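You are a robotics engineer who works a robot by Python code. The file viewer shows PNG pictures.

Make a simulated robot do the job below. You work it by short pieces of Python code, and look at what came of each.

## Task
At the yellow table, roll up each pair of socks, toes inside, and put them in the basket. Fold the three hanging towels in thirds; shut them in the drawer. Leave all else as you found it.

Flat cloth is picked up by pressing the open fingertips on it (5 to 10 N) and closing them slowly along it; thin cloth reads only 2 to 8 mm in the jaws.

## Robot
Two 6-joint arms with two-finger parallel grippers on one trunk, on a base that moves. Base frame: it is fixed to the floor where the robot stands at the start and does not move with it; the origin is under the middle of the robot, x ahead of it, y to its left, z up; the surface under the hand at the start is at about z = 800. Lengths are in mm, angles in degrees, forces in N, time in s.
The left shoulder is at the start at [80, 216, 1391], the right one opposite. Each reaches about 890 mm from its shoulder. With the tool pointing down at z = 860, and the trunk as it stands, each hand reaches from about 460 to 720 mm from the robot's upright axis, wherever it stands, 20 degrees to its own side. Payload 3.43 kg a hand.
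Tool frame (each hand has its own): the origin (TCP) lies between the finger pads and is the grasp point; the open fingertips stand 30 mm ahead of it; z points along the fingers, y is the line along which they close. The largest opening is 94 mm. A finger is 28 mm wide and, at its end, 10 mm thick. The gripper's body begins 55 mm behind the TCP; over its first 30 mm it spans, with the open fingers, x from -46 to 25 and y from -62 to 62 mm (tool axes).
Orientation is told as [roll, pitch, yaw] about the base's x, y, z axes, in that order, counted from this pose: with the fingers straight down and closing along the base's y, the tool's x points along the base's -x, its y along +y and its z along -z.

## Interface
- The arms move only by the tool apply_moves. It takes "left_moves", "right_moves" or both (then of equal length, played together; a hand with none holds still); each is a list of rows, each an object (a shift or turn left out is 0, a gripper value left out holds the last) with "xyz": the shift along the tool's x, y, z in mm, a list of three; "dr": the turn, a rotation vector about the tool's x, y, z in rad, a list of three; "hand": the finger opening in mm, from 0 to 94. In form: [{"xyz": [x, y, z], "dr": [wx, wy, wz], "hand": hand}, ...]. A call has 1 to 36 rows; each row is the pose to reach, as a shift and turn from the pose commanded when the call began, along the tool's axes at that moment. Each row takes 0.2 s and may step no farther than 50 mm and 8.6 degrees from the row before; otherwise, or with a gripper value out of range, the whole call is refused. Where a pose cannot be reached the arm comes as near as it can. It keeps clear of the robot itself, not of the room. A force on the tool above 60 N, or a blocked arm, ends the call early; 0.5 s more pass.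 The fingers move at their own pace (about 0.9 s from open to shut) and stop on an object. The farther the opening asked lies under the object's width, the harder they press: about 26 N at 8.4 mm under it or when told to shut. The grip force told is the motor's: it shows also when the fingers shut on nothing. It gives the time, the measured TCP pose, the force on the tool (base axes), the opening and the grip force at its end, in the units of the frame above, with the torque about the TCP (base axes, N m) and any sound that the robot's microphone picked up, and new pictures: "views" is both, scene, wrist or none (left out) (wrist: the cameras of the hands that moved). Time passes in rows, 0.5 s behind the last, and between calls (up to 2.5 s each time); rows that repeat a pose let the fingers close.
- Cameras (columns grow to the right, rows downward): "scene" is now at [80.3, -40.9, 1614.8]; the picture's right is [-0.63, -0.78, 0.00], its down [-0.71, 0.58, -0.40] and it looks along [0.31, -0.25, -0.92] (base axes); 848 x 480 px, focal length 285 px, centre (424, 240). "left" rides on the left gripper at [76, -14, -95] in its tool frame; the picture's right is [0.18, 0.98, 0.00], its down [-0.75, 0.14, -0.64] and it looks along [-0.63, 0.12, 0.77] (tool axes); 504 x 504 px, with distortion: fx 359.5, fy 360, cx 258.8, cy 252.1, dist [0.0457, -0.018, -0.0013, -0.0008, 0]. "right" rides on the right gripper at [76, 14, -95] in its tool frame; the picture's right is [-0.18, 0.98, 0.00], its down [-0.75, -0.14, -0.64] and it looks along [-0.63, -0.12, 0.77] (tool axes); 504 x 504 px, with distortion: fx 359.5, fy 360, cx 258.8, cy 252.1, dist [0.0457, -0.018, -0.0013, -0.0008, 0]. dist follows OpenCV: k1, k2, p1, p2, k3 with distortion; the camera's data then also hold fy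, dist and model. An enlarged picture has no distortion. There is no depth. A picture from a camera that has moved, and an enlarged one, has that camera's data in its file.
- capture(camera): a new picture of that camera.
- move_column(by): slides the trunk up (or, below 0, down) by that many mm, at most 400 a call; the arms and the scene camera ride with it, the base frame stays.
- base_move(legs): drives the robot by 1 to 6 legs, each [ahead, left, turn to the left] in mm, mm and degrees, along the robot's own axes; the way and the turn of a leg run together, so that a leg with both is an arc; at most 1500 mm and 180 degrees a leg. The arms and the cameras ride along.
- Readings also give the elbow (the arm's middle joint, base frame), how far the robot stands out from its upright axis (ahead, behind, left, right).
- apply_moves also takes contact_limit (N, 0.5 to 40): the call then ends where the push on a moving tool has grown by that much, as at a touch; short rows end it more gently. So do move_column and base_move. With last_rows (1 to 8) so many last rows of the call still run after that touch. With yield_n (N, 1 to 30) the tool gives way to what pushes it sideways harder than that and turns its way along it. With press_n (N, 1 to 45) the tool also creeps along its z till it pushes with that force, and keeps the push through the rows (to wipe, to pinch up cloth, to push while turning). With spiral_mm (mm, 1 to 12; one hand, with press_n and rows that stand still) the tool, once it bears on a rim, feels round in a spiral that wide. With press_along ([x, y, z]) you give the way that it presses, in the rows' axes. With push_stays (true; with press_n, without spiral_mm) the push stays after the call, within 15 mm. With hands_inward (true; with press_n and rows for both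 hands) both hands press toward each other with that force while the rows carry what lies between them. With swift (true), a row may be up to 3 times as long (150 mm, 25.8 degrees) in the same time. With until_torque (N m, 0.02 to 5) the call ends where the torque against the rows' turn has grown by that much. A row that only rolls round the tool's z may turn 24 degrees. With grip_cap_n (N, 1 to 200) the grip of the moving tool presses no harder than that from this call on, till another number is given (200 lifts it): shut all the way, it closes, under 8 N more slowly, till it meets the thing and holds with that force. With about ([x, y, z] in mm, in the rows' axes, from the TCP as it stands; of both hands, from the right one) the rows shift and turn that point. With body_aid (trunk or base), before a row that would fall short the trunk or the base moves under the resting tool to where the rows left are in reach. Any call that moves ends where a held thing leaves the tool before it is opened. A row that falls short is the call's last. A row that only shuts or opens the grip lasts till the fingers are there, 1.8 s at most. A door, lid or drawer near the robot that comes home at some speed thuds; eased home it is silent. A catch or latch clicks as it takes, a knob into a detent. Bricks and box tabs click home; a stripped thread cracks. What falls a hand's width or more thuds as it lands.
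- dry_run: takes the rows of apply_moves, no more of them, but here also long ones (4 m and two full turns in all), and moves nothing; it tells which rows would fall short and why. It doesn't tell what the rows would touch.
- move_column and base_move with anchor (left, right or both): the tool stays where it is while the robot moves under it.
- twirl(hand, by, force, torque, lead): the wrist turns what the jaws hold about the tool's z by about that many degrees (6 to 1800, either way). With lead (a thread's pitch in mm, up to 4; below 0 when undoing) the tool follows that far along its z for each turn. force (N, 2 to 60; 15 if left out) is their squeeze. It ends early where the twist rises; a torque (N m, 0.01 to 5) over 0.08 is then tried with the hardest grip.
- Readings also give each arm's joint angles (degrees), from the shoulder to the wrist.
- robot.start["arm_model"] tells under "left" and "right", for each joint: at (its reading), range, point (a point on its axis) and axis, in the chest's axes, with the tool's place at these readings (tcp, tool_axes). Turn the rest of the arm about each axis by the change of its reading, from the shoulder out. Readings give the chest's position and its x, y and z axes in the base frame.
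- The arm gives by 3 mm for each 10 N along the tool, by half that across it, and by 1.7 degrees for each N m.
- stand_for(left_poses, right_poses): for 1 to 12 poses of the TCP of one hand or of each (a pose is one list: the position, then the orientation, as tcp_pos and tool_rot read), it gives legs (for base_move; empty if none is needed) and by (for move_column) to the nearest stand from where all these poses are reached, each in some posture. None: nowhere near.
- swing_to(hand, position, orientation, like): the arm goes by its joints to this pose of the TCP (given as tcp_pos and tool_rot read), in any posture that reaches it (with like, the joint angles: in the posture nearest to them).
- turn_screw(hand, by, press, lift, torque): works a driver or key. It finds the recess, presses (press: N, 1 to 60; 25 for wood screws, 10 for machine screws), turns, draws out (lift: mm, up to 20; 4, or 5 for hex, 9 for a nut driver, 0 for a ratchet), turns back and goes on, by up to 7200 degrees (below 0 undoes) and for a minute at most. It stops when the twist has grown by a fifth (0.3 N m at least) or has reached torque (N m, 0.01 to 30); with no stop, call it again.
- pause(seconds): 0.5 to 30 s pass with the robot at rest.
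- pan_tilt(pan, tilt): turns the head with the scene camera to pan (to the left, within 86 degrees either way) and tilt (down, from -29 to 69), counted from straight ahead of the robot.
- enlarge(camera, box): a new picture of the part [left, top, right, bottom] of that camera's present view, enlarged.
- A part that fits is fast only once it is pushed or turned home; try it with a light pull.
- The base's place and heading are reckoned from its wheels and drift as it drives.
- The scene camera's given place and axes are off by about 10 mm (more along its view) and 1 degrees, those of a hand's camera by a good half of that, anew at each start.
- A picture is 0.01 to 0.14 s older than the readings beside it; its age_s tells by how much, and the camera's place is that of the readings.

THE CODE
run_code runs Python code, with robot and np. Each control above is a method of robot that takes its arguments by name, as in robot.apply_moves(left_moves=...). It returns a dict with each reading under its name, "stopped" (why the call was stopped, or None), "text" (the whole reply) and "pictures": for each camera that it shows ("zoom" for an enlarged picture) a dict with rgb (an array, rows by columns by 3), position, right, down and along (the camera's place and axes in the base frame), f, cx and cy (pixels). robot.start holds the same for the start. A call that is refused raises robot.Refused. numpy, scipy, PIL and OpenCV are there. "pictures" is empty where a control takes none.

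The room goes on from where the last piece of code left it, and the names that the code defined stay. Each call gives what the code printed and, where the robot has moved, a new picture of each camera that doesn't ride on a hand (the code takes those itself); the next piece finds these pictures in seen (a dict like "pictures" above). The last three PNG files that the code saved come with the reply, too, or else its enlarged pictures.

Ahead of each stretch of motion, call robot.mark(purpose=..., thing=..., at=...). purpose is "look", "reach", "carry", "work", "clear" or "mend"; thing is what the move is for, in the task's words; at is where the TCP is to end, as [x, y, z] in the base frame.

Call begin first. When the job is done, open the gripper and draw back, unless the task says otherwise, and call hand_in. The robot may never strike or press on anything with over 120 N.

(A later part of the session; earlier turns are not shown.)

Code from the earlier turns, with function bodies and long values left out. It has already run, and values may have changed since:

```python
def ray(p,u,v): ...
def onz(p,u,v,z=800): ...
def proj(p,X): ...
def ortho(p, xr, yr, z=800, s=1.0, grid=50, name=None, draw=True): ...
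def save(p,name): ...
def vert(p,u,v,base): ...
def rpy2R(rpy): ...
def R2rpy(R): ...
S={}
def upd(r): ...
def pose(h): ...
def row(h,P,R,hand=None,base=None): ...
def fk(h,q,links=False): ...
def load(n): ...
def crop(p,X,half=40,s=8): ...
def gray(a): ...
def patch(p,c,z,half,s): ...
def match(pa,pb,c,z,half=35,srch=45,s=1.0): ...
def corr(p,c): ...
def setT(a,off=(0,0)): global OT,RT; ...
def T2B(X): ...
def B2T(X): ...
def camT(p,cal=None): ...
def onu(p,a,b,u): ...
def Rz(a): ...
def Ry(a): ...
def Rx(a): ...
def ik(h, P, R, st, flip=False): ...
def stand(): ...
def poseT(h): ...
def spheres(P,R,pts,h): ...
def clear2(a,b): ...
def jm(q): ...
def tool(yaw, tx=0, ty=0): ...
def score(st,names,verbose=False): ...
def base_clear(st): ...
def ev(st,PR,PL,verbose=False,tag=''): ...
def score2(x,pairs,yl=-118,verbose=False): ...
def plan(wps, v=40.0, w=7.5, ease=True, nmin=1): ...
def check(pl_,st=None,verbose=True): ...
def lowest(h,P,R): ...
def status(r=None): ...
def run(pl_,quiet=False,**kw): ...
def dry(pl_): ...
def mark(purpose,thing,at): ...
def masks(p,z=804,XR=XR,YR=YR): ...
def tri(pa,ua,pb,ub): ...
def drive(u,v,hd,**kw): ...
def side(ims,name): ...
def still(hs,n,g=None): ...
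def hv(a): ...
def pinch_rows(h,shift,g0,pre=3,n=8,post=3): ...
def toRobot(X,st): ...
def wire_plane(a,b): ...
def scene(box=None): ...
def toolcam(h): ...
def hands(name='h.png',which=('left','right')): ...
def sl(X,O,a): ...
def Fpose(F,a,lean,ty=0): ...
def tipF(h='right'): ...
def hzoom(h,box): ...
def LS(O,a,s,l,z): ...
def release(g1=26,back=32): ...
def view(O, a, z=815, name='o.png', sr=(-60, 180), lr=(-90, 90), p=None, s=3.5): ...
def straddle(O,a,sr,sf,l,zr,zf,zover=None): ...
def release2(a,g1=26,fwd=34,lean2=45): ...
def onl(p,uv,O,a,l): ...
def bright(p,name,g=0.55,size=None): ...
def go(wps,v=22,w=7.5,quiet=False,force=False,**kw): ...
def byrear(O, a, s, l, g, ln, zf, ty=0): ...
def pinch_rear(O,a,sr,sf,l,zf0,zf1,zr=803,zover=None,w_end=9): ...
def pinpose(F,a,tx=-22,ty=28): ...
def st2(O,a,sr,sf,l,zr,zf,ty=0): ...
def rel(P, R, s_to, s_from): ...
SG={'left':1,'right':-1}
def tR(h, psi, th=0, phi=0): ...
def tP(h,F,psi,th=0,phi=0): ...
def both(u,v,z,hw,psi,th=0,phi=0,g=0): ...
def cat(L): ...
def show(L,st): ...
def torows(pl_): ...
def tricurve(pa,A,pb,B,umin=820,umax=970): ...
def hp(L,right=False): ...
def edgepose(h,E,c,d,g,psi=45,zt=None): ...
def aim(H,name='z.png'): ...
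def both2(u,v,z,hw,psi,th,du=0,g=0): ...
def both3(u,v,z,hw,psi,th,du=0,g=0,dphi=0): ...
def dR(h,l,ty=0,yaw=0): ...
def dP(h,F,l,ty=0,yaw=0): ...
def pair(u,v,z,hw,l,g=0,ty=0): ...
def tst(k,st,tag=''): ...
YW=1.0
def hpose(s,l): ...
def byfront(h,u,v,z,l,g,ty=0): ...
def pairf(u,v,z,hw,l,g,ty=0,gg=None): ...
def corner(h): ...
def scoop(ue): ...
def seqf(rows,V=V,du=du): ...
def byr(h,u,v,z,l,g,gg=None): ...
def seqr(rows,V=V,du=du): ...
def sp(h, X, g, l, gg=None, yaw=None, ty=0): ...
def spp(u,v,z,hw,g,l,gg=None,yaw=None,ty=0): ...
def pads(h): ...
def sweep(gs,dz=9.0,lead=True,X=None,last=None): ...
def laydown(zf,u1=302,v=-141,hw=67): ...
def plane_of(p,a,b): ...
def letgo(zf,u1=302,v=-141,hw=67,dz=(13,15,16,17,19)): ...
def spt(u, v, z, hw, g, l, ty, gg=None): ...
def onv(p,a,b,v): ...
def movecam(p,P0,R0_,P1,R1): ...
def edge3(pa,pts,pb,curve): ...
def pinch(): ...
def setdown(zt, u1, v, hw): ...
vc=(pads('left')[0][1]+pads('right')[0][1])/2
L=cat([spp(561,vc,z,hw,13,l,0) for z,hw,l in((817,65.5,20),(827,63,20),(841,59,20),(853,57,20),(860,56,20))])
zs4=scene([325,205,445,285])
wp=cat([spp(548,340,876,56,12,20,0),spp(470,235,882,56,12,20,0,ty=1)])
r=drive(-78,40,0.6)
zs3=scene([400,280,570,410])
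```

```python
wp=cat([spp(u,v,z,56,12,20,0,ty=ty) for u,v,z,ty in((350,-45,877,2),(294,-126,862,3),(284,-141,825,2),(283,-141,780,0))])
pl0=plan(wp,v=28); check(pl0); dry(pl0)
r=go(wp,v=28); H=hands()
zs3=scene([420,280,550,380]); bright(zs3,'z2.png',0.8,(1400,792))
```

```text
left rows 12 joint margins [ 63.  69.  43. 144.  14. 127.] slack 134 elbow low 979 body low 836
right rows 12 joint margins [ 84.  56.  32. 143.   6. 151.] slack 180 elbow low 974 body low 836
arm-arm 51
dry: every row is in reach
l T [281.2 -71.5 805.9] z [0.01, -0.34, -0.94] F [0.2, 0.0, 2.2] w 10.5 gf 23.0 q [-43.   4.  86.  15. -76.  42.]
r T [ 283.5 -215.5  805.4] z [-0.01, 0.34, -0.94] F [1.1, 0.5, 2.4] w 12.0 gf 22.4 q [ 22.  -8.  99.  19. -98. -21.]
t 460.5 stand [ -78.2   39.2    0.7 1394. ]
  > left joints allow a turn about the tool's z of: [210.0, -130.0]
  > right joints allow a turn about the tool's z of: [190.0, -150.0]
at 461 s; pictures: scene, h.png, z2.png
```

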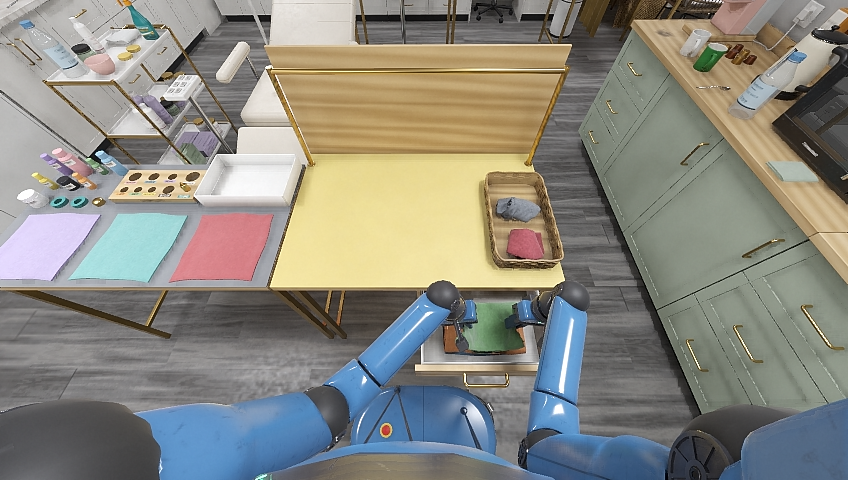

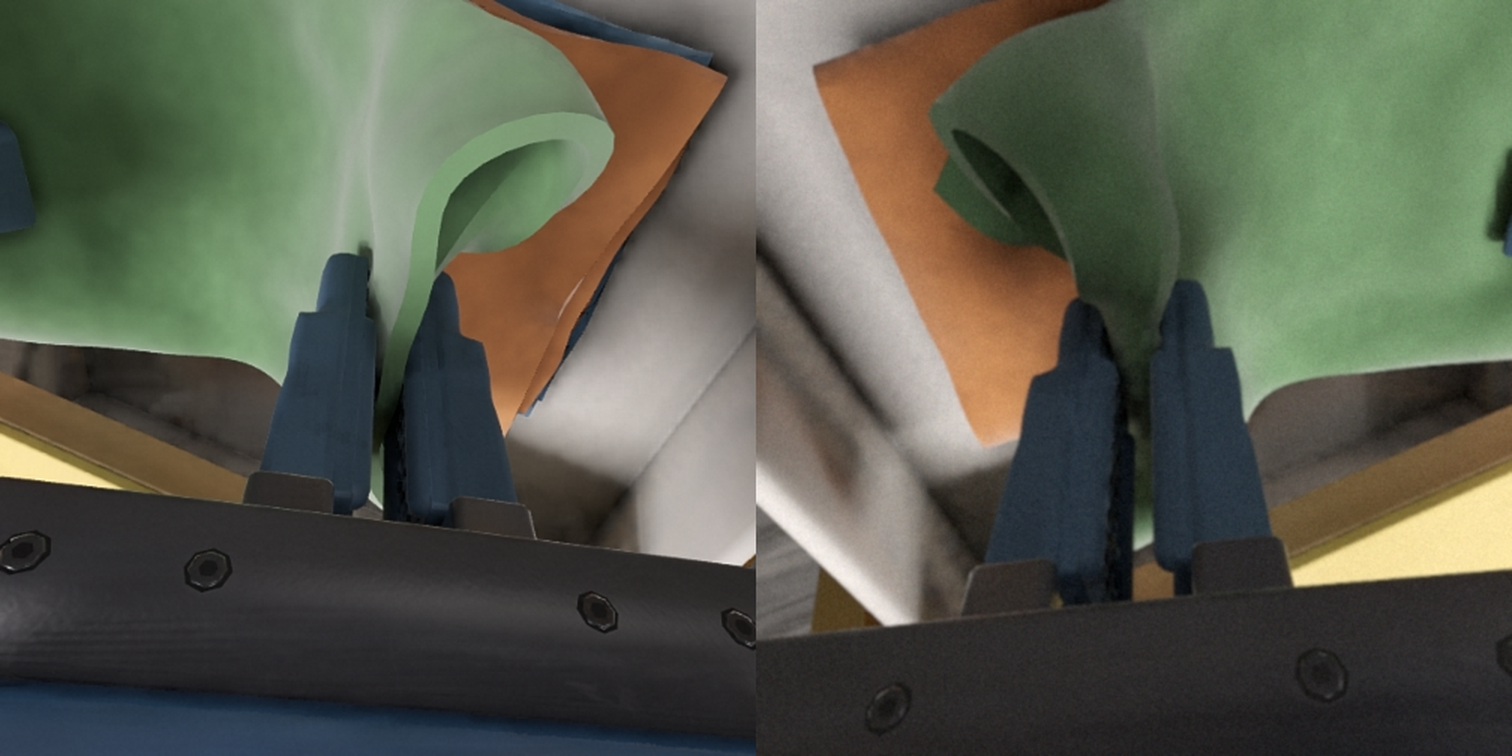

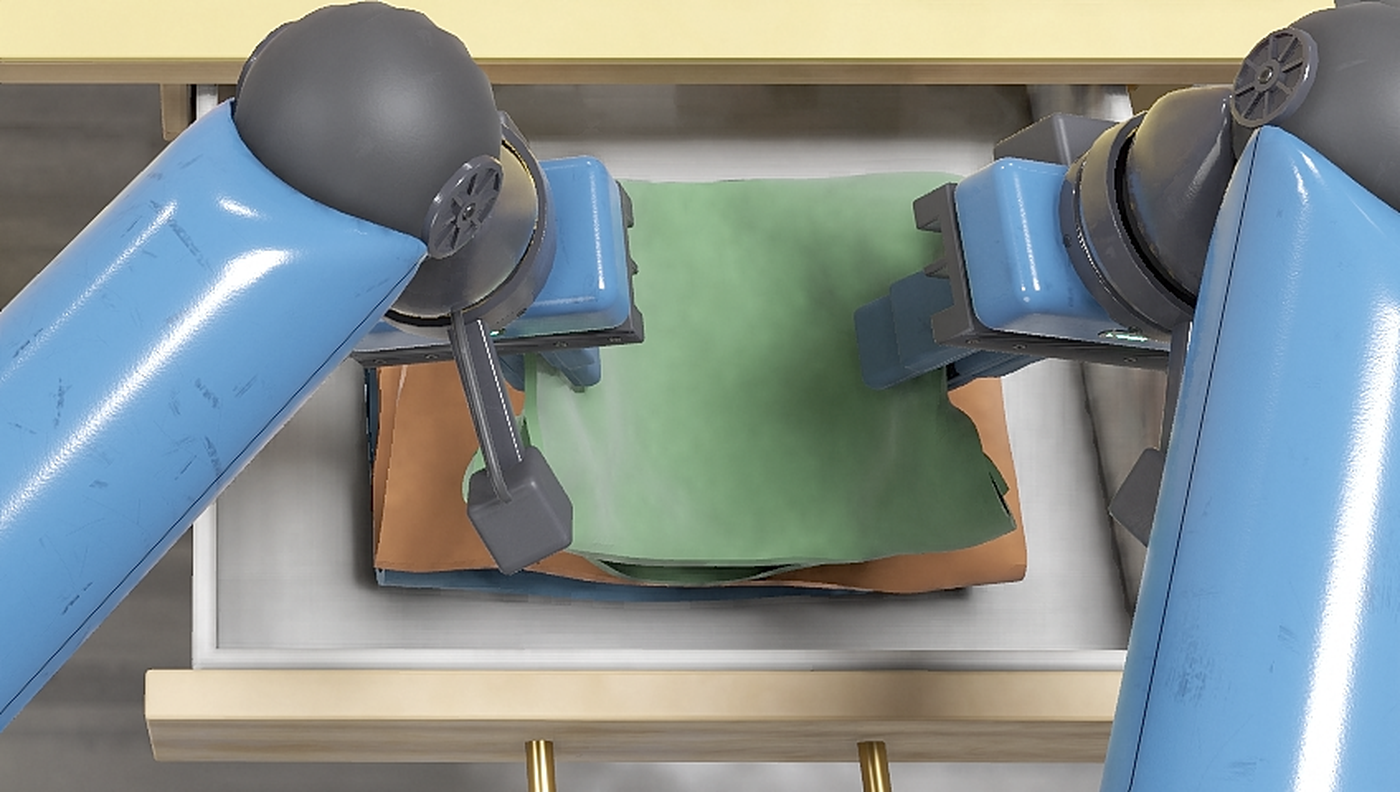

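```python
La,Lb=setdown(706,289,-142,65.5); dry({h:La[h]+Lb[h] for h in SG})
r=run(La,quiet=True)
mark('clear','green towel',Lb['right'][-1][0])
r=run(Lb); H=hands()
zs3=scene([420,280,550,380]); bright(zs3,'z2.png',0.8,(1400,792))
```

```text
dry: every row is in reach
l T [287.4 -40.9 761.2] z [0.0, 0.0, -1.0] F [1.4, -1.4, 0.9] w 70.0 gf 0.2 q [-47.  11.  72.   0. -82.  47.]
r T [ 290.8 -242.8  760.9] z [0.0, 0.0, -1.0] F [-0.2, 2.0, 0.1] w 70.0 gf 0.0 q [ 14.  -9.  94.   0. -85. -14.]
t 463.5 stand [ -78.4   39.4    0.7 1394. ]
  > left joints allow a turn about the tool's z of: [210.0, -120.0]
  > right joints allow a turn about the tool's z of: [180.0, -150.0]
at 464 s; pictures: scene, h.png, z2.png
```

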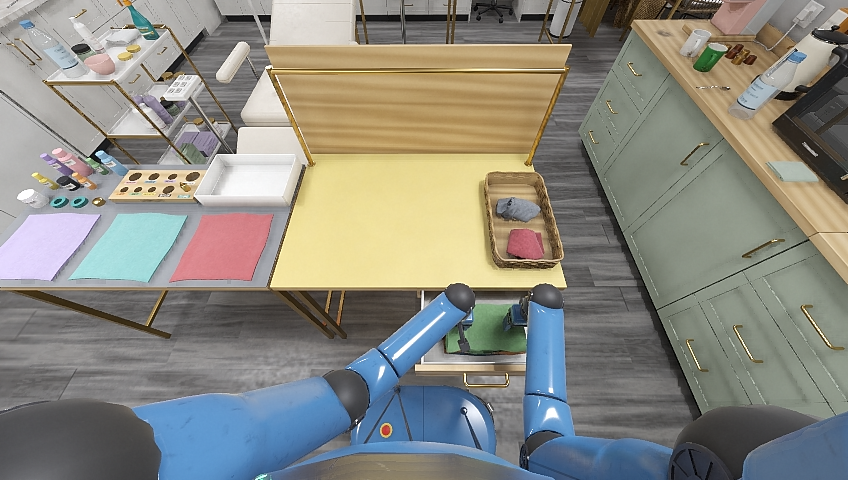

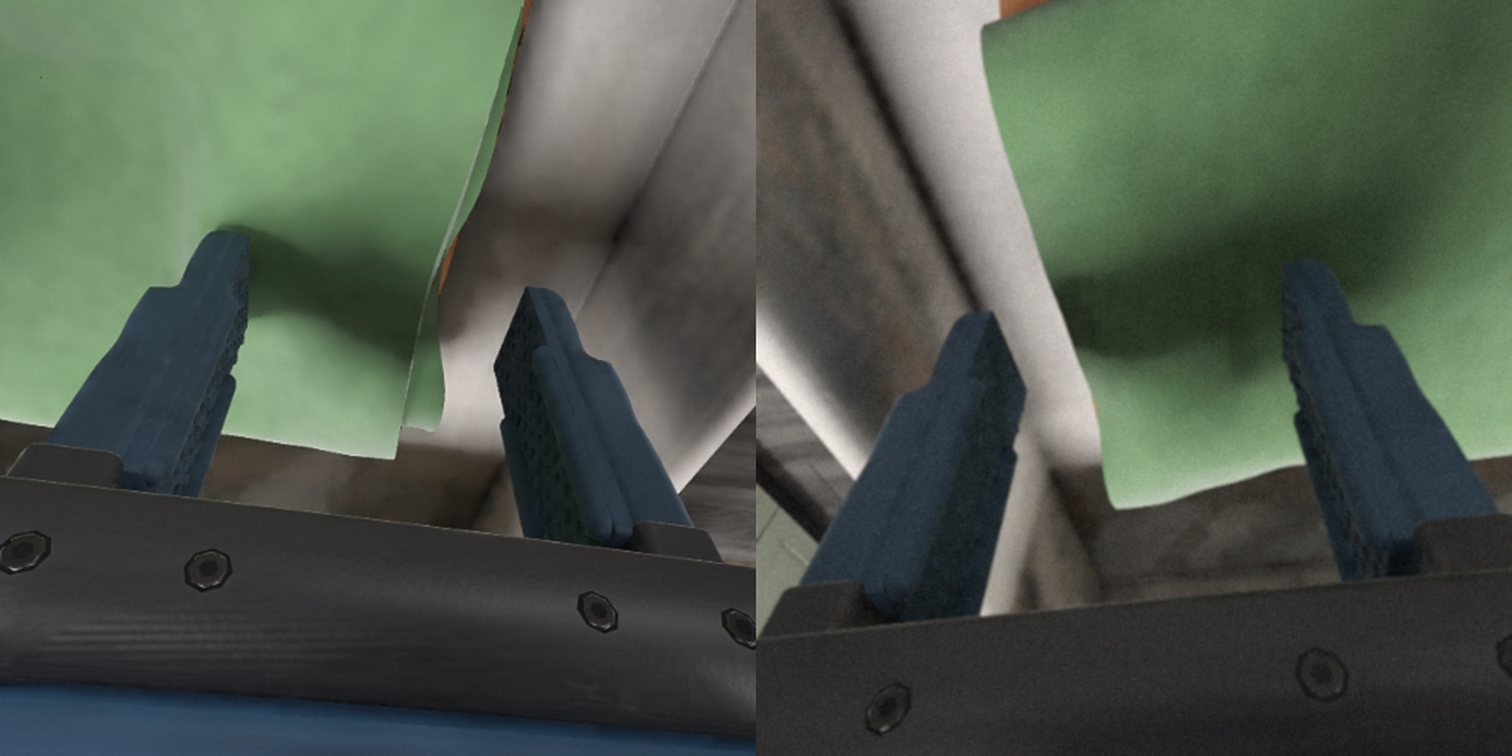

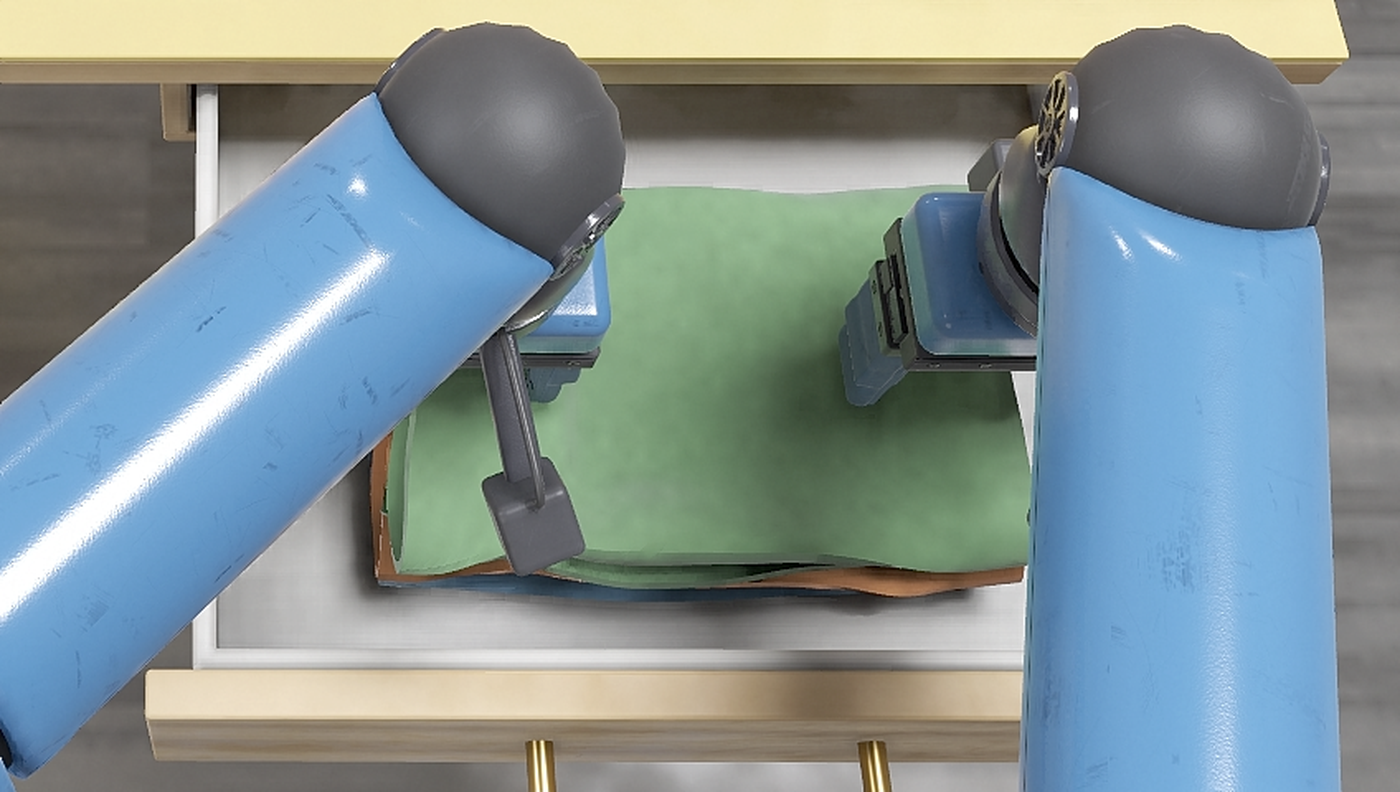

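```python
pold=H['left']; poldr=H['right']
def vp(u,v,z,g,ty=0,tx=0):
    R=tool(YW,tx,ty); return (np.array([u,v,z],float)-30*R[:,2],R,g)
wp={'left':[vp(288,-40,765,70),vp(286,0,800,70),vp(275,110,822,70)],'right':[vp(290,-243,765,70),vp(275,-243,795,60,2),vp(225,-225,812,45,5)]}
pl0=plan(wp,v=28); check(pl0); dry(pl0)
r=go(wp,v=28); H=hands()
zl=hzoom('left',[0,0,220,220]); bright(zl,'z.png',0.7,(1000,1000))
zs3=scene([420,280,550,380]); ortho(zs3,(170,400),(-330,40),z=720,s=3.5,grid=20,name='o2.png')
```

```text
left rows 9 joint margins [ 61.  59.  39. 164.  14. 125.] slack 98 elbow low 974 body low 830
right rows 9 joint margins [ 91.  42.  27. 163.  21. 156.] slack 176 elbow low 975 body low 830
arm-arm 56
dry: every row is in reach
l T [274.9 109.7 851.6] z [0.0, 0.0, -1.0] F [0.0, -0.7, 0.7] w 70.0 gf 0.1 q [ -29.   -7.  108.    0. -102.   29.]
r T [ 222.5 -224.1  841.8] z [0.09, 0.0, -1.0] F [0.2, -0.1, -0.2] w 44.0 gf 0.0 q [ 15. -24. 120.   1. -92. -15.]
t 466.5 stand [ -78.2   39.3    0.7 1394. ]
  > left joints allow a turn about the tool's z of: [200.0, -140.0]
  > right joints allow a turn about the tool's z of: [180.0, -150.0]
at 467 s; pictures: scene, h.png, z.png, o2.png
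```

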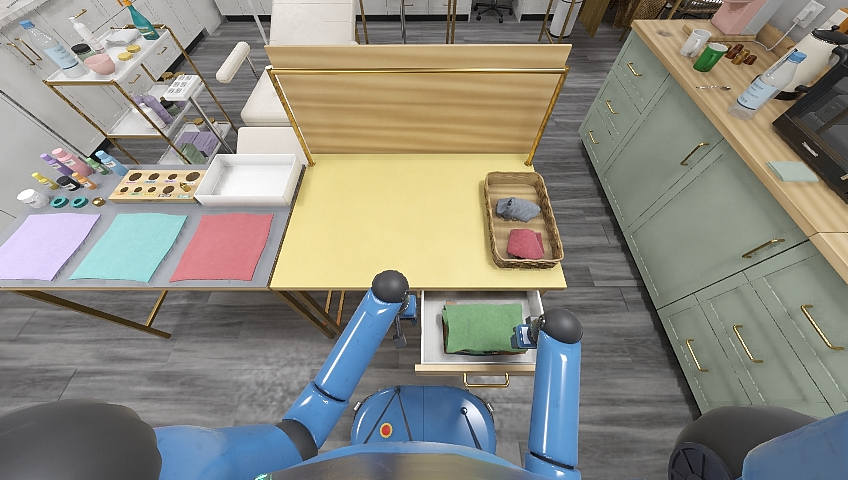

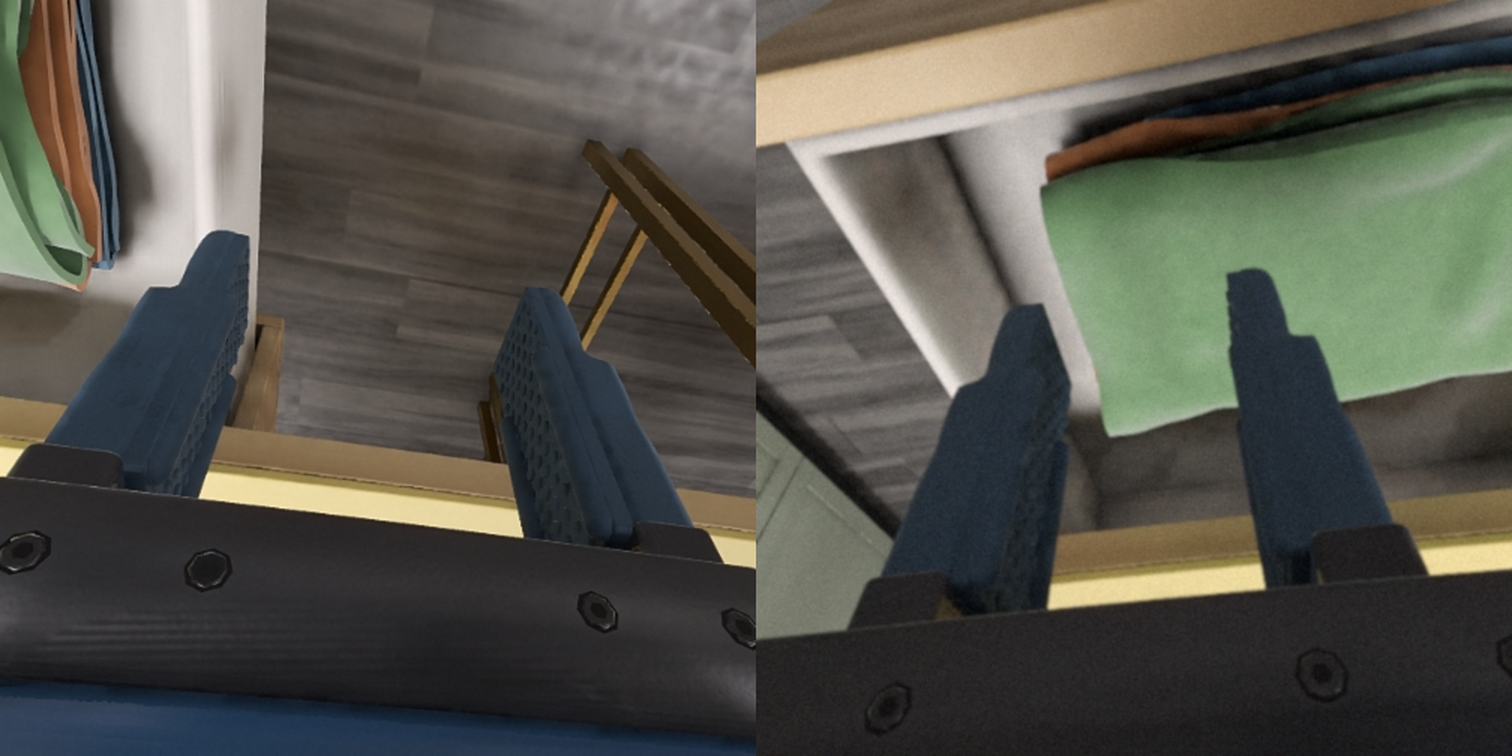

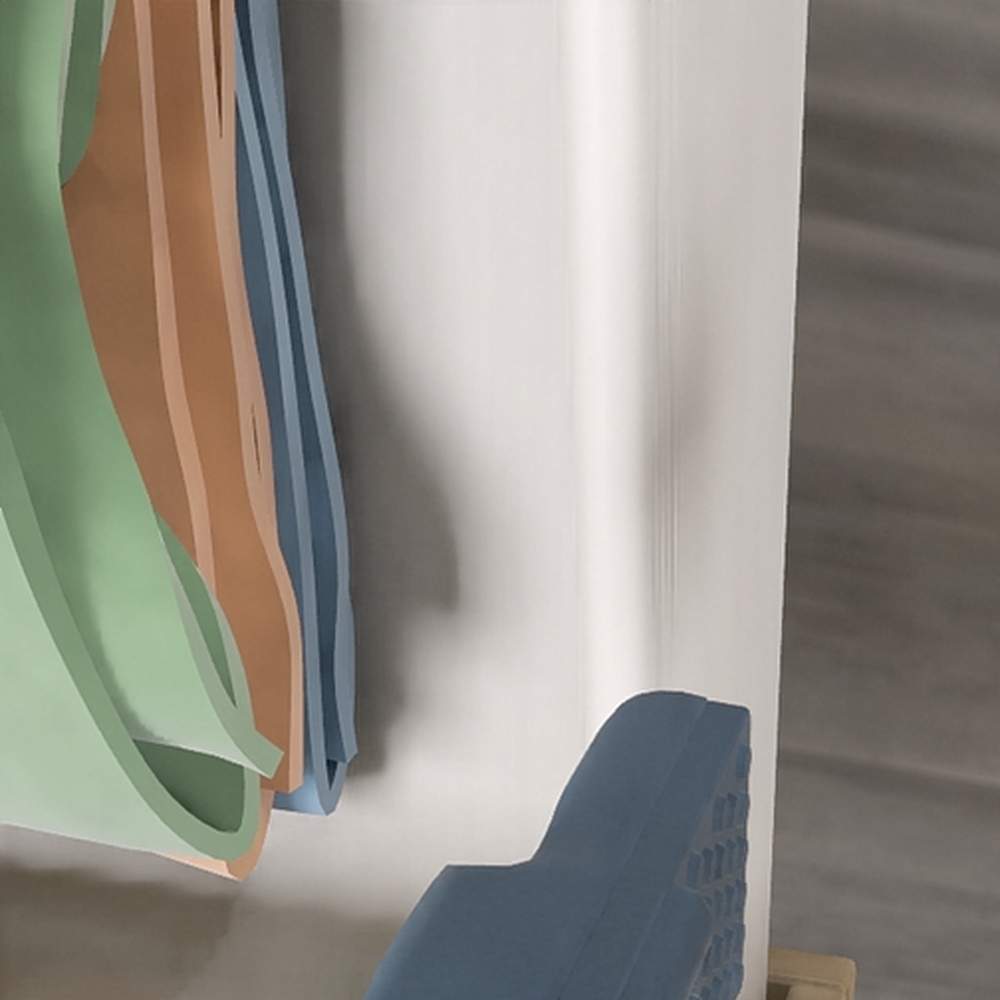

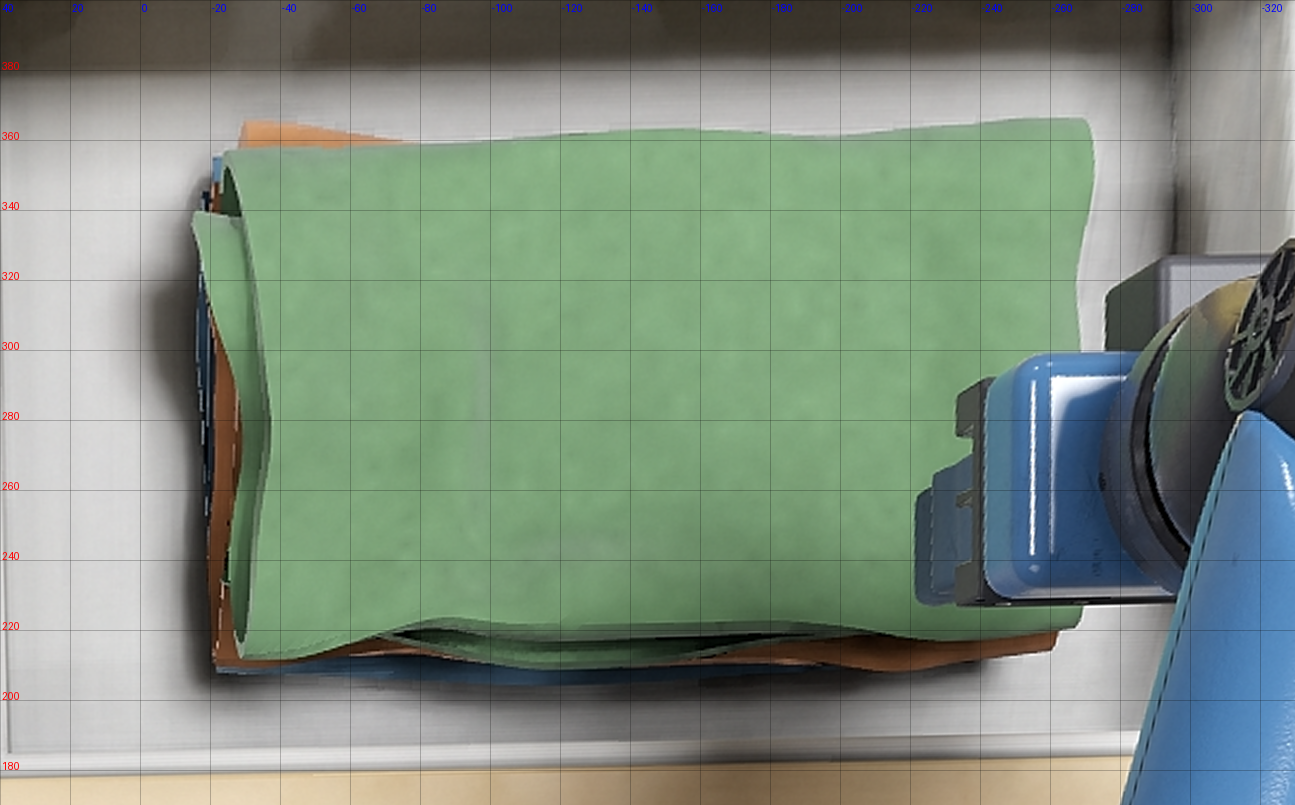

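```python
k=zl['rgb'].shape[1]/1000
eoA=np.array([(522,5),(500,90),(472,170),(445,240),(425,300),(410,370),(402,425),(396,457)])/1.5
eoB=np.array([(523,10),(508,85),(490,165),(472,215),(450,247),(438,290),(438,335),(445,390),(436,432)])/1.5
print('A'); 
for x in edge3(zl,np.array([(2,500),(40,600),(90,710),(150,810),(220,860)])*k,pold,eoA): print([float(a) for a in x])
print('B')
for x in edge3(zl,np.array([(72,5),(60,180),(80,290),(110,400),(160,530),(200,660),(270,775)])*k,pold,eoB): print([float(a) for a in x])
# top edge against the scene picture
zs6=scene([432,296,472,362]); bright(zs6,'z2.png',0.8,(1400,792))
zr=hzoom('right',[180,0,504,324]); bright(zr,'z3.png',0.7,(1000,1000))
print(pold['position'],zl['position'],zs6['position'])
```

```text
A
[298.8, -30.2, 737.9, 0.11]
[311.5, -28.7, 737.4, 0.06]
[327.3, -26.5, 735.8, 0.15]
[344.9, -24.0, 730.7, 0.17]
[359.1, -21.0, 719.7, 0.58]
B
[247.8, -22.0, 717.5, 0.11]
[265.1, -24.2, 722.7, 0.04]
[278.0, -25.5, 720.5, 0.14]
[290.5, -24.0, 721.1, 0.12]
[305.4, -19.2, 724.0, 0.12]
[320.8, -14.6, 728.5, 0.11]
[341.1, -10.7, 721.7, 0.45]
[210.6 -56.  853.5] [198.2  94.7 943.9] [  56.9   36.2 1609.3]
at 467 s; pictures: z2.png, z3.png
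```

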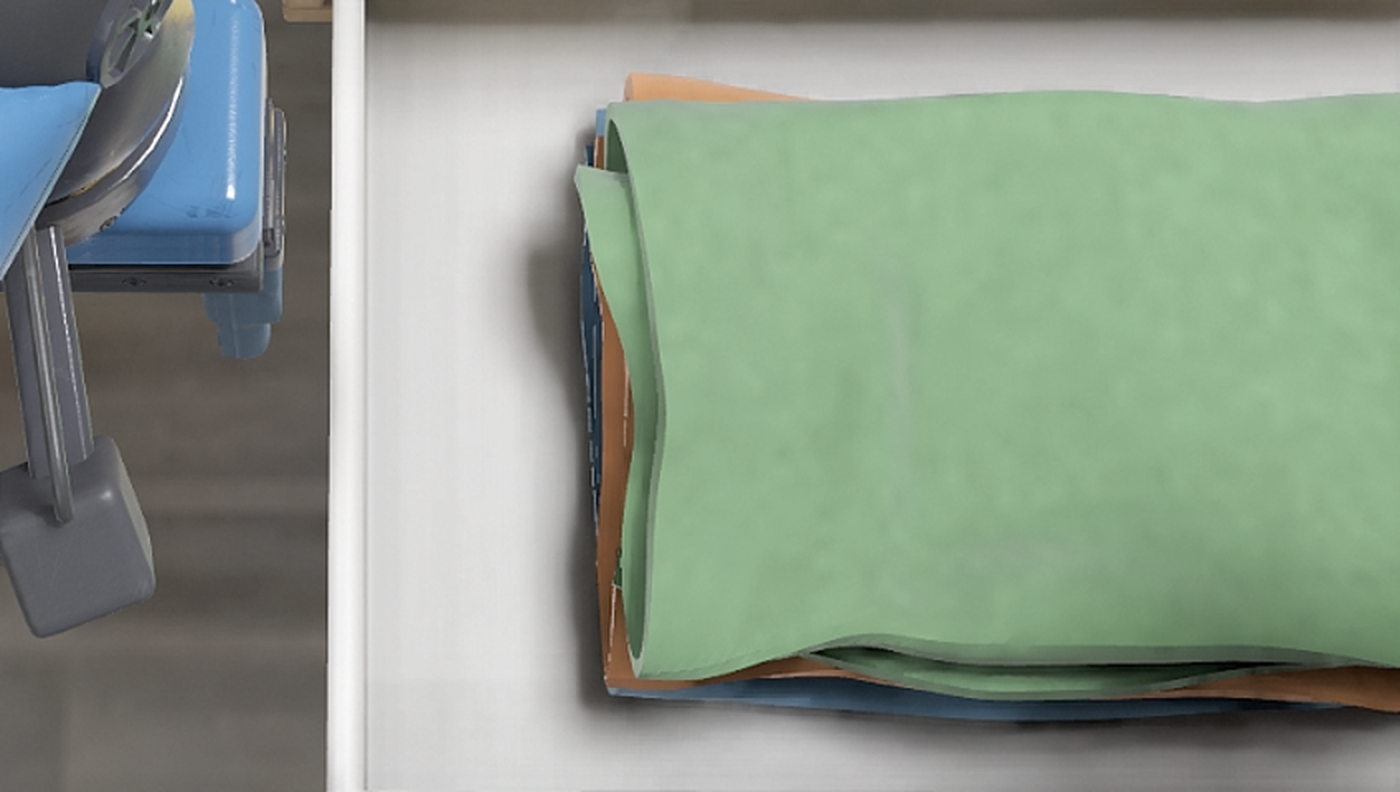

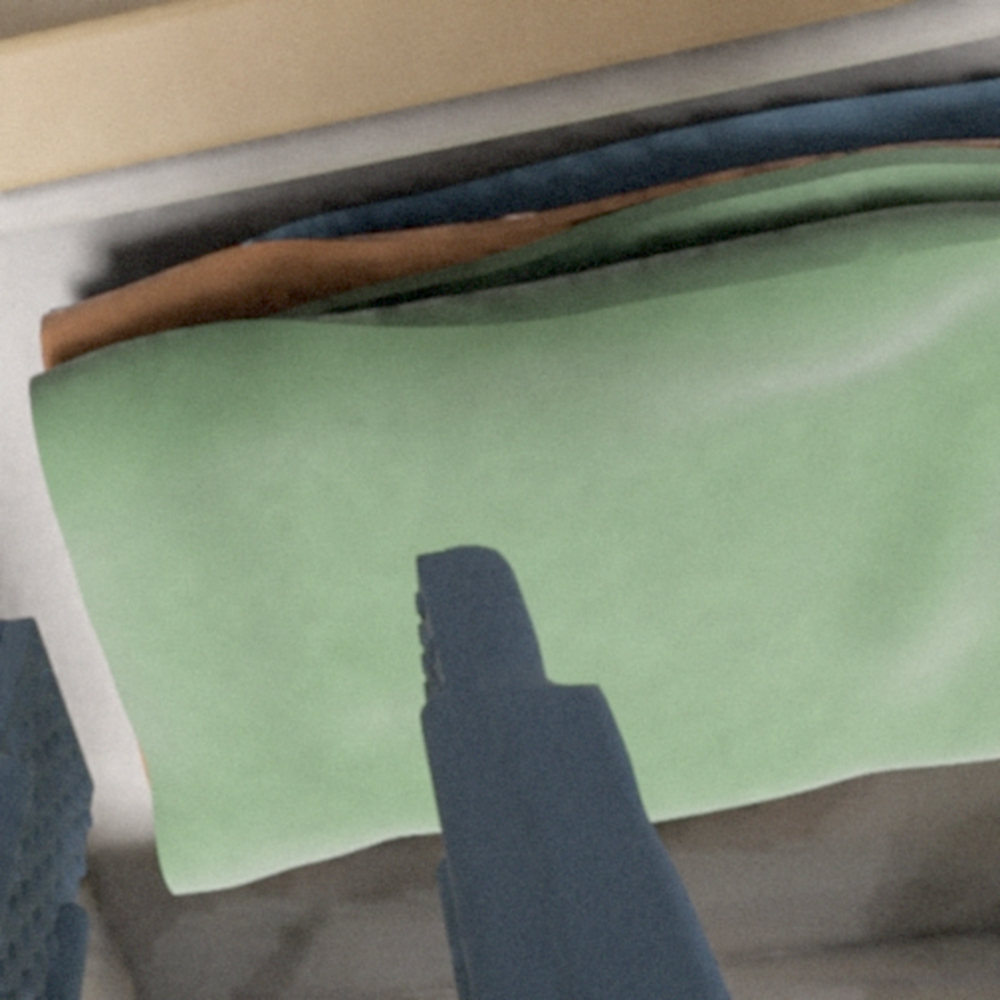

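```python
def vy(u,v,z,g,yaw,ty=0,tx=0):
    R=tool(yaw,tx,ty); return (np.array([u,v,z],float)-30*R[:,2],R,g)
from itertools import product
def vis(h,P,R,pts):
    P0,R0_=poseT(h); q=movecam(H[h],P0,R0_,P,R); return q['position'].round(0),proj(q,np.array(pts,float)).round(0).tolist()
Lk=vy(283,48,822,70,-38); Rk=vy(283,-335,815,70,42)
print(vis('left',*Lk[:2],[(215,-25,735),(360,-25,735),(215,-20,680),(360,-20,680)]))
print(vis('right',*Rk[:2],[(215,-270,735),(360,-270,735),(215,-270,680),(360,-270,680)]))
for yaw,u,v in((-70,290,45),(-90,290,50)):
    K=vy(u,v,815,70,yaw); print(yaw,vis('left',*K[:2],[(215,-25,735),(360,-25,735),(215,-20,680),(360,-20,680)]))
for yaw,u,v in((65,285,-325),(90,290,-320)):
    K=vy(u,v,810,70,yaw); print(yaw,vis('right',*K[:2],[(215,-270,735),(360,-270,735),(215,-270,680),(360,-270,680)]))
```

```text
(array([214.,  85., 944.]), [[73.0, 66.0], [217.0, 254.0], [112.0, 39.0], [227.0, 211.0]])
(array([ 215., -376.,  932.]), [[436.0, 95.0], [280.0, 273.0], [404.0, 69.0], [277.0, 230.0]])
-70 (array([251., 113., 937.]), [[89.0, 159.0], [288.0, 255.0], [118.0, 118.0], [288.0, 209.0]])
-90 (array([276., 127., 937.]), [[125.0, 213.0], [331.0, 245.0], [145.0, 167.0], [323.0, 199.0]])
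65 (array([ 238., -389.,  927.]), [[419.0, 152.0], [218.0, 266.0], [392.0, 118.0], [224.0, 222.0]])
90 (array([ 275., -398.,  927.]), [[395.0, 201.0], [169.0, 236.0], [373.0, 162.0], [183.0, 194.0]])
at 467 s; pictures: none, as the robot has not moved
```

```python
plast=H['left']; prlast=H['right']
Lk=vy(283,62,815,70,-38); Rk=vy(275,-338,812,30,42)
mark('look','towels in the drawer',Rk[0])
r=go({'left':[Lk],'right':[Rk]},v=28,w=8); H=hands()
zl=hzoom('left',[0,0,290,290]); bright(zl,'z.png',0.7,(1100,1100))
zr=hzoom('right',[214,10,504,300]); bright(zr,'z3.png',0.6,(1100,1100))
```

```text
l T [283.3  62.  844.8] z [0.0, 0.01, -1.0] F [2.5, 0.2, 1.4] w 70.0 gf 0.1 q [ -35.   -2.  102.   -0. -100.   -4.]
r T [ 273.7 -339.3  842. ] z [-0.0, 0.0, -1.0] F [-0.4, 0.2, 0.0] w 30.9 gf 0.0 q [  32.   -6.  106.    0. -100.  -73.]
t 468.4 stand [ -78.2   39.2    0.7 1394. ]
  > left joints allow a turn about the tool's z of: [160.0, -170.0]
  > right joints allow a turn about the tool's z of: [240.0, -100.0]
at 468 s; pictures: scene, h.png, z.png, z3.png
```

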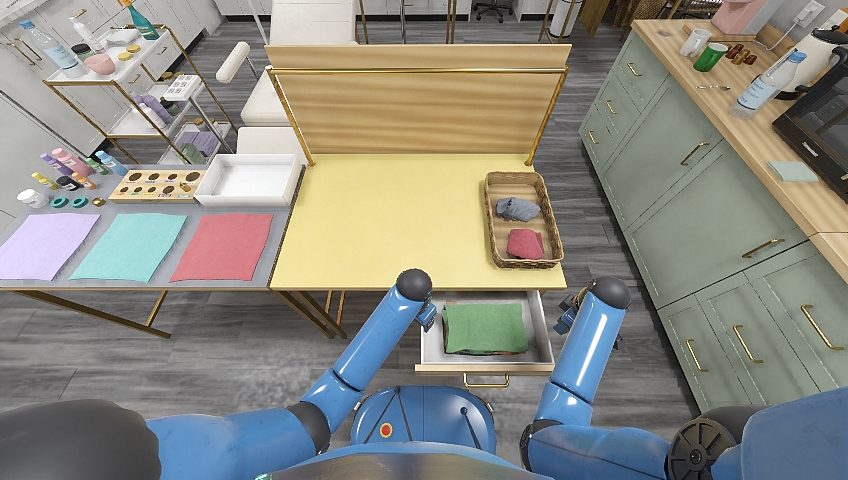

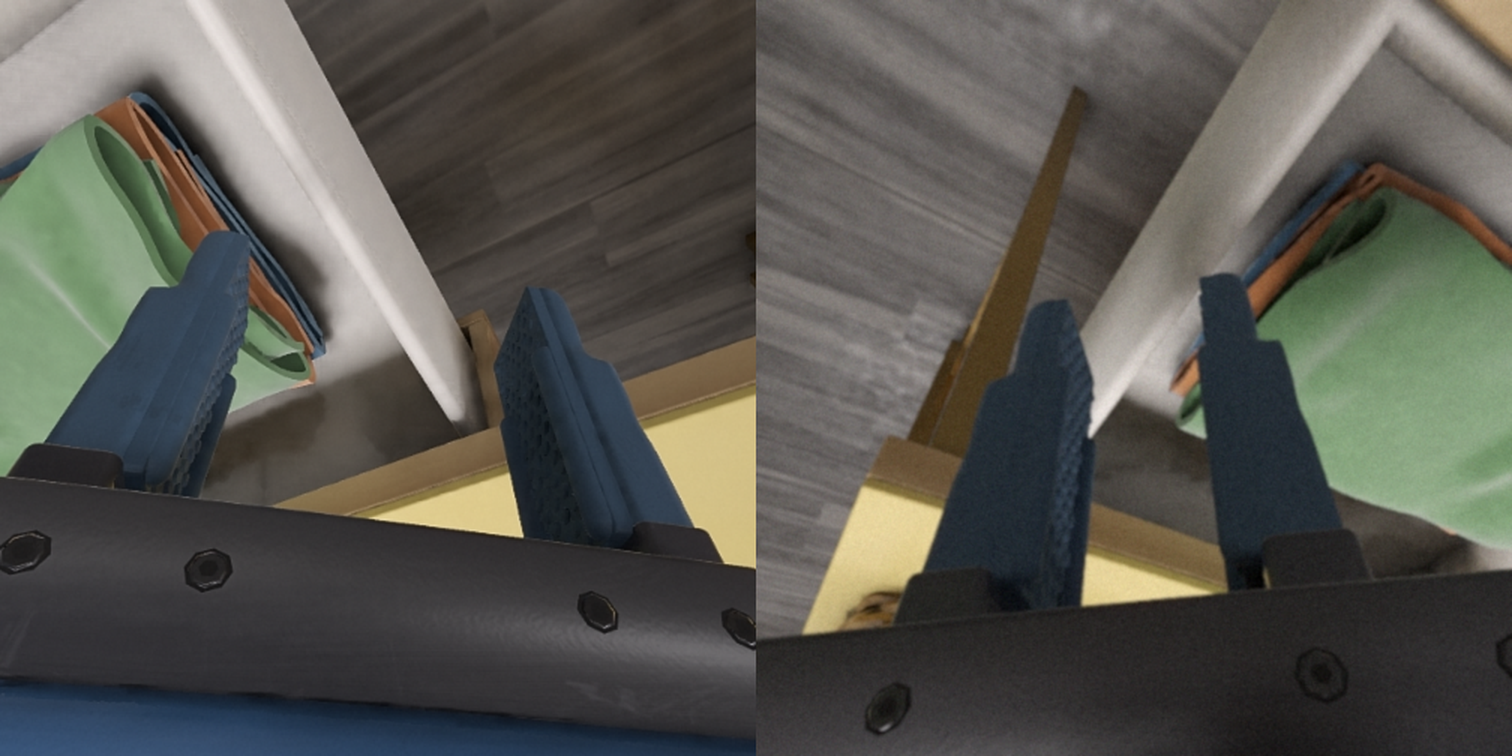

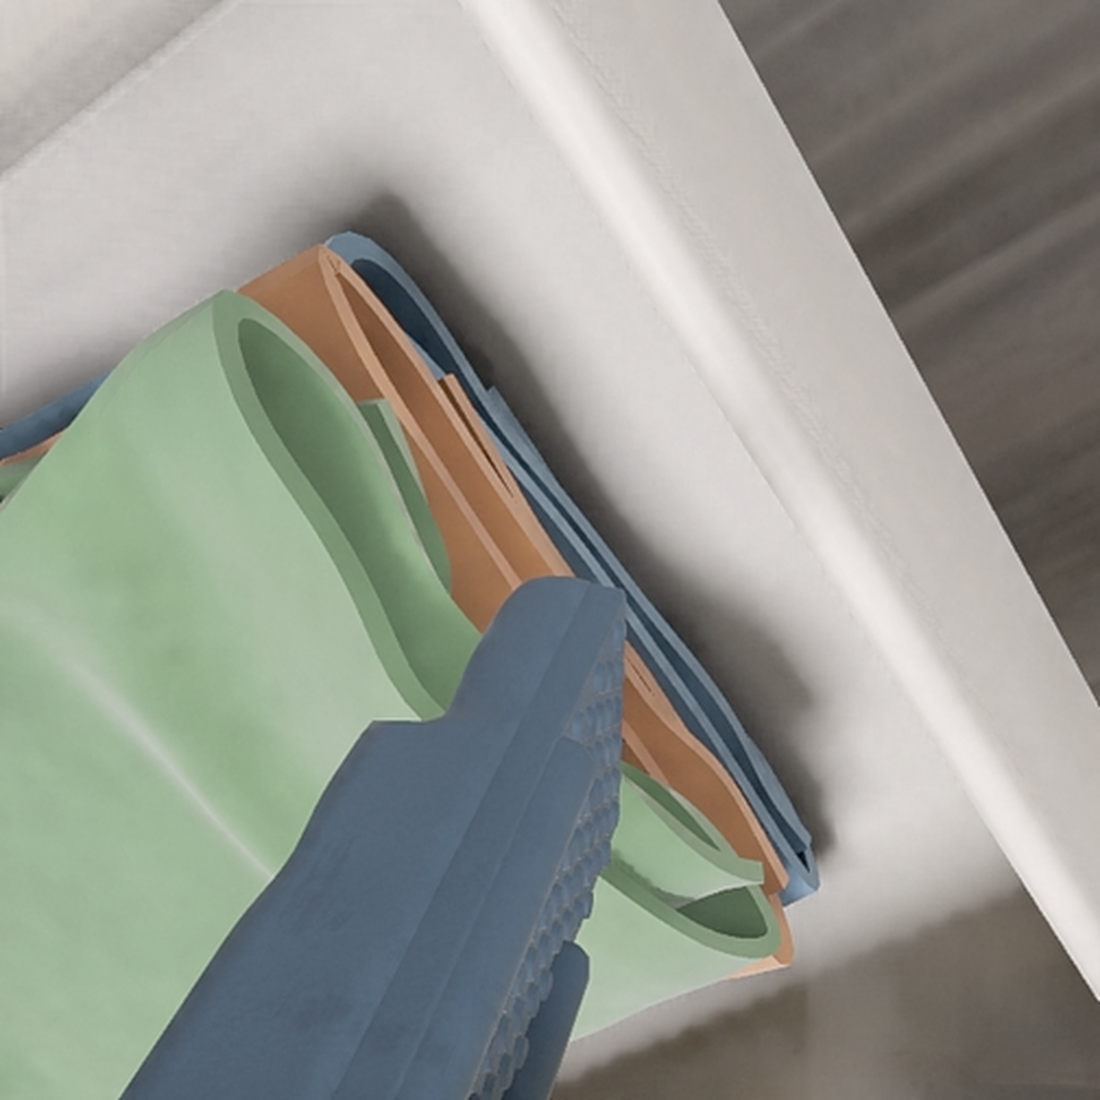

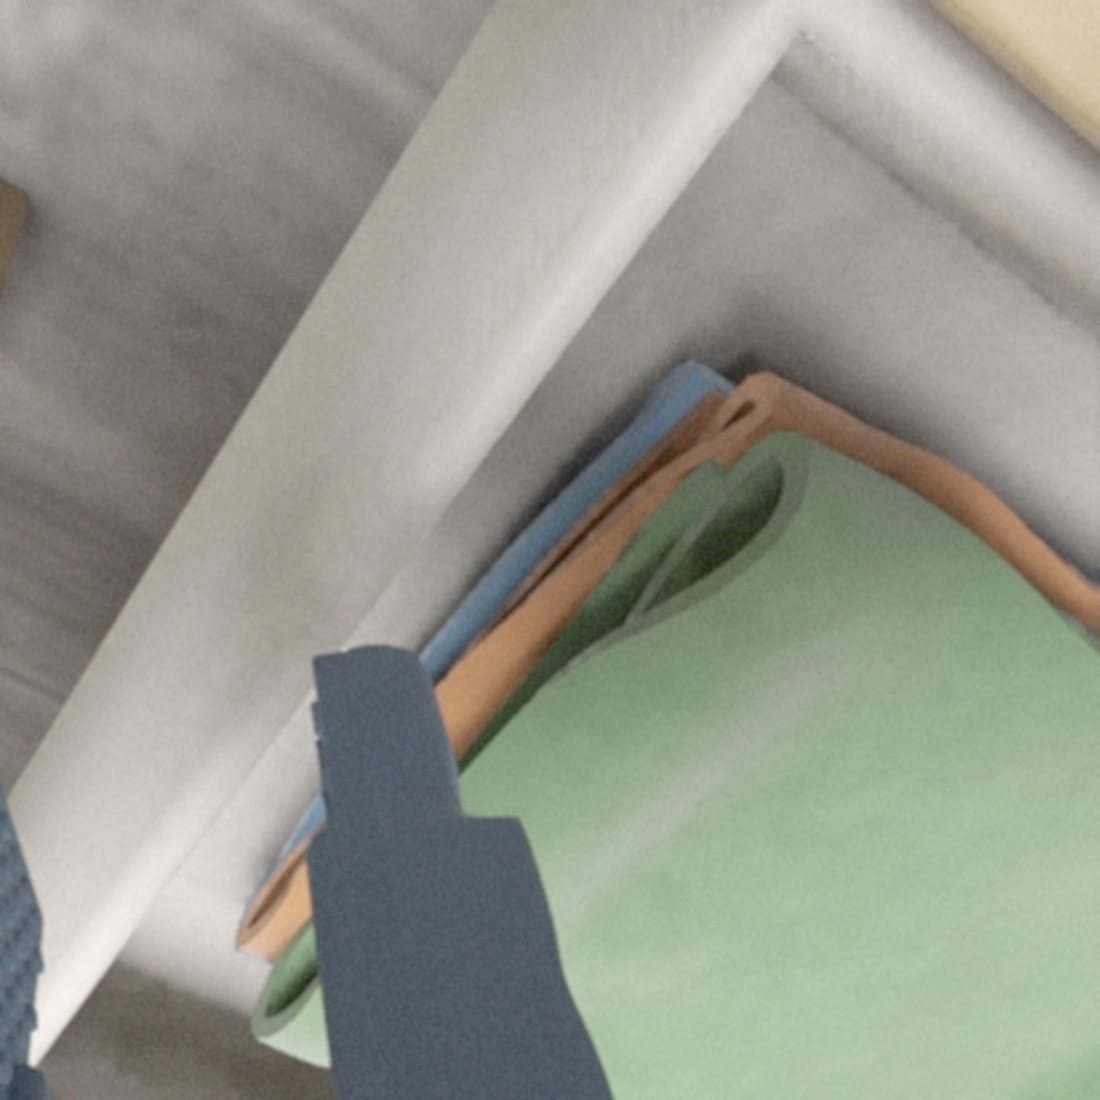

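```python
k=zl['rgb'].shape[1]/1100
for nm,a,b,z in (('blue loop',340,235,688),('blue C',492,388,682),('blue far',818,885,688),('blue B end',808,848,686),('or loop',325,247,703),('or C',452,376,695),('or far',792,962,703),('or B end',785,890,700),('gr loop',225,292,720),('gr C',386,400,710),('gr far',780,955,720),('gr B end',762,875,722)):
    print('L',nm,onz(zl,a*k,b*k,z).round(0))
for nm,a,b,z in (('blue loop',695,362,688),('or loop',762,373,703),('or C',718,393,695),('or far',238,945,703),('gr loop',795,435,720),('gr C',705,460,710),('gr far',255,1035,720)):
    print('R',nm,onz(zr,a*k,b*k,z).round(0))
print('left A')
for x in edge3(zl,np.array([(215,310),(225,390),(270,470),(330,555),(370,640),(405,705)])*k,pold,eoA): print([float(a) for a in x])
erA=np.array([(227,28),(232,80),(250,150),(275,230),(305,305),(335,375),(346,440),(353,502)])/1.5
print('right A')
for x in edge3(zr,np.array([(808,470),(780,540),(700,595),(620,635),(540,692),(465,775)])*k,poldr,erA): print([float(a) for a in x])
```

```text
L blue loop [218. -21. 688.]
L blue C [249. -17. 682.]
L blue far [368. -20. 688.]
L blue B end [360. -17. 686.]
L or loop [218. -17. 703.]
L or C [243. -16. 695.]
L or far [375. -29. 703.]
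L or B end [359. -21. 700.]
L gr loop [216. -26. 720.]
L gr C [239. -21. 710.]
L gr far [360. -21. 720.]
L gr B end [340. -12. 722.]
R blue loop [ 222. -264.  688.]
R or loop [ 217. -261.  703.]
R or C [ 223. -261.  695.]
R or far [ 361. -268.  703.]
R gr loop [ 220. -259.  720.]
R gr C [ 231. -262.  710.]
R gr far [ 368. -260.  720.]
left A
[217.9, -27.2, 723.4, 2.16]
[225.2, -28.8, 732.4, 0.08]
[236.4, -29.3, 736.1, 0.03]
[250.2, -30.2, 737.3, 0.11]
[262.7, -32.0, 741.4, 0.03]
[273.0, -33.0, 744.5, 0.0]
right A
[221.6, -260.3, 732.1, 0.01]
[230.4, -260.2, 739.3, 0.01]
[243.4, -261.8, 735.9, 0.04]
[256.4, -263.8, 729.3, 0.11]
[272.9, -264.7, 723.5, 0.02]
[293.6, -263.7, 721.0, 0.12]
at 468 s; pictures: none, as the robot has not moved
```

```python
pz=zl
def ip(u,v,z,yaw=None): return sp('left',[u,v,z],70,0,yaw=yaw)
wp={'left':[ip(281,-45,785,-12),ip(279,-68,752),ip(279,-68,735)]}
pl0=plan(wp,v=26,w=8)
pl0['left']+=[ip(279,v,z) for v,z in((-67,724),(-65,715),(-61,710),(-56,709),(-52,709.5),(-50,716),(-49,732))]
check(pl0); dry(pl0)
mark('mend','green towel, smooth the curled edge',ip(279,-52,709.5)[0])
r=run(pl0); H=hands(which=('left',))
```

```text
left rows 14 joint margins [ 60.  66.  47. 164.  15. 125.] slack 84 elbow low 976 body low 794
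arm-arm 173
dry: every row is in reach
l T [276.9 -13.8 762.2] z [-0.01, -0.0, -1.0] F [0.9, 0.1, 1.0] w 70.0 gf 0.0 q [-45.   6.  78.   0. -84.  45.]
r T [ 273.7 -338.7  842.2] z [-0.0, 0.0, -1.0] F [-0.7, 0.1, 0.0] w 30.9 gf 0.2 q [  32.   -6.  106.    0. -100.  -73.]
t 471.5 stand [ -78.5   39.6    0.7 1394. ]
  > left joints allow a turn about the tool's z of: [210.0, -120.0]
at 472 s; pictures: scene, h.png
```

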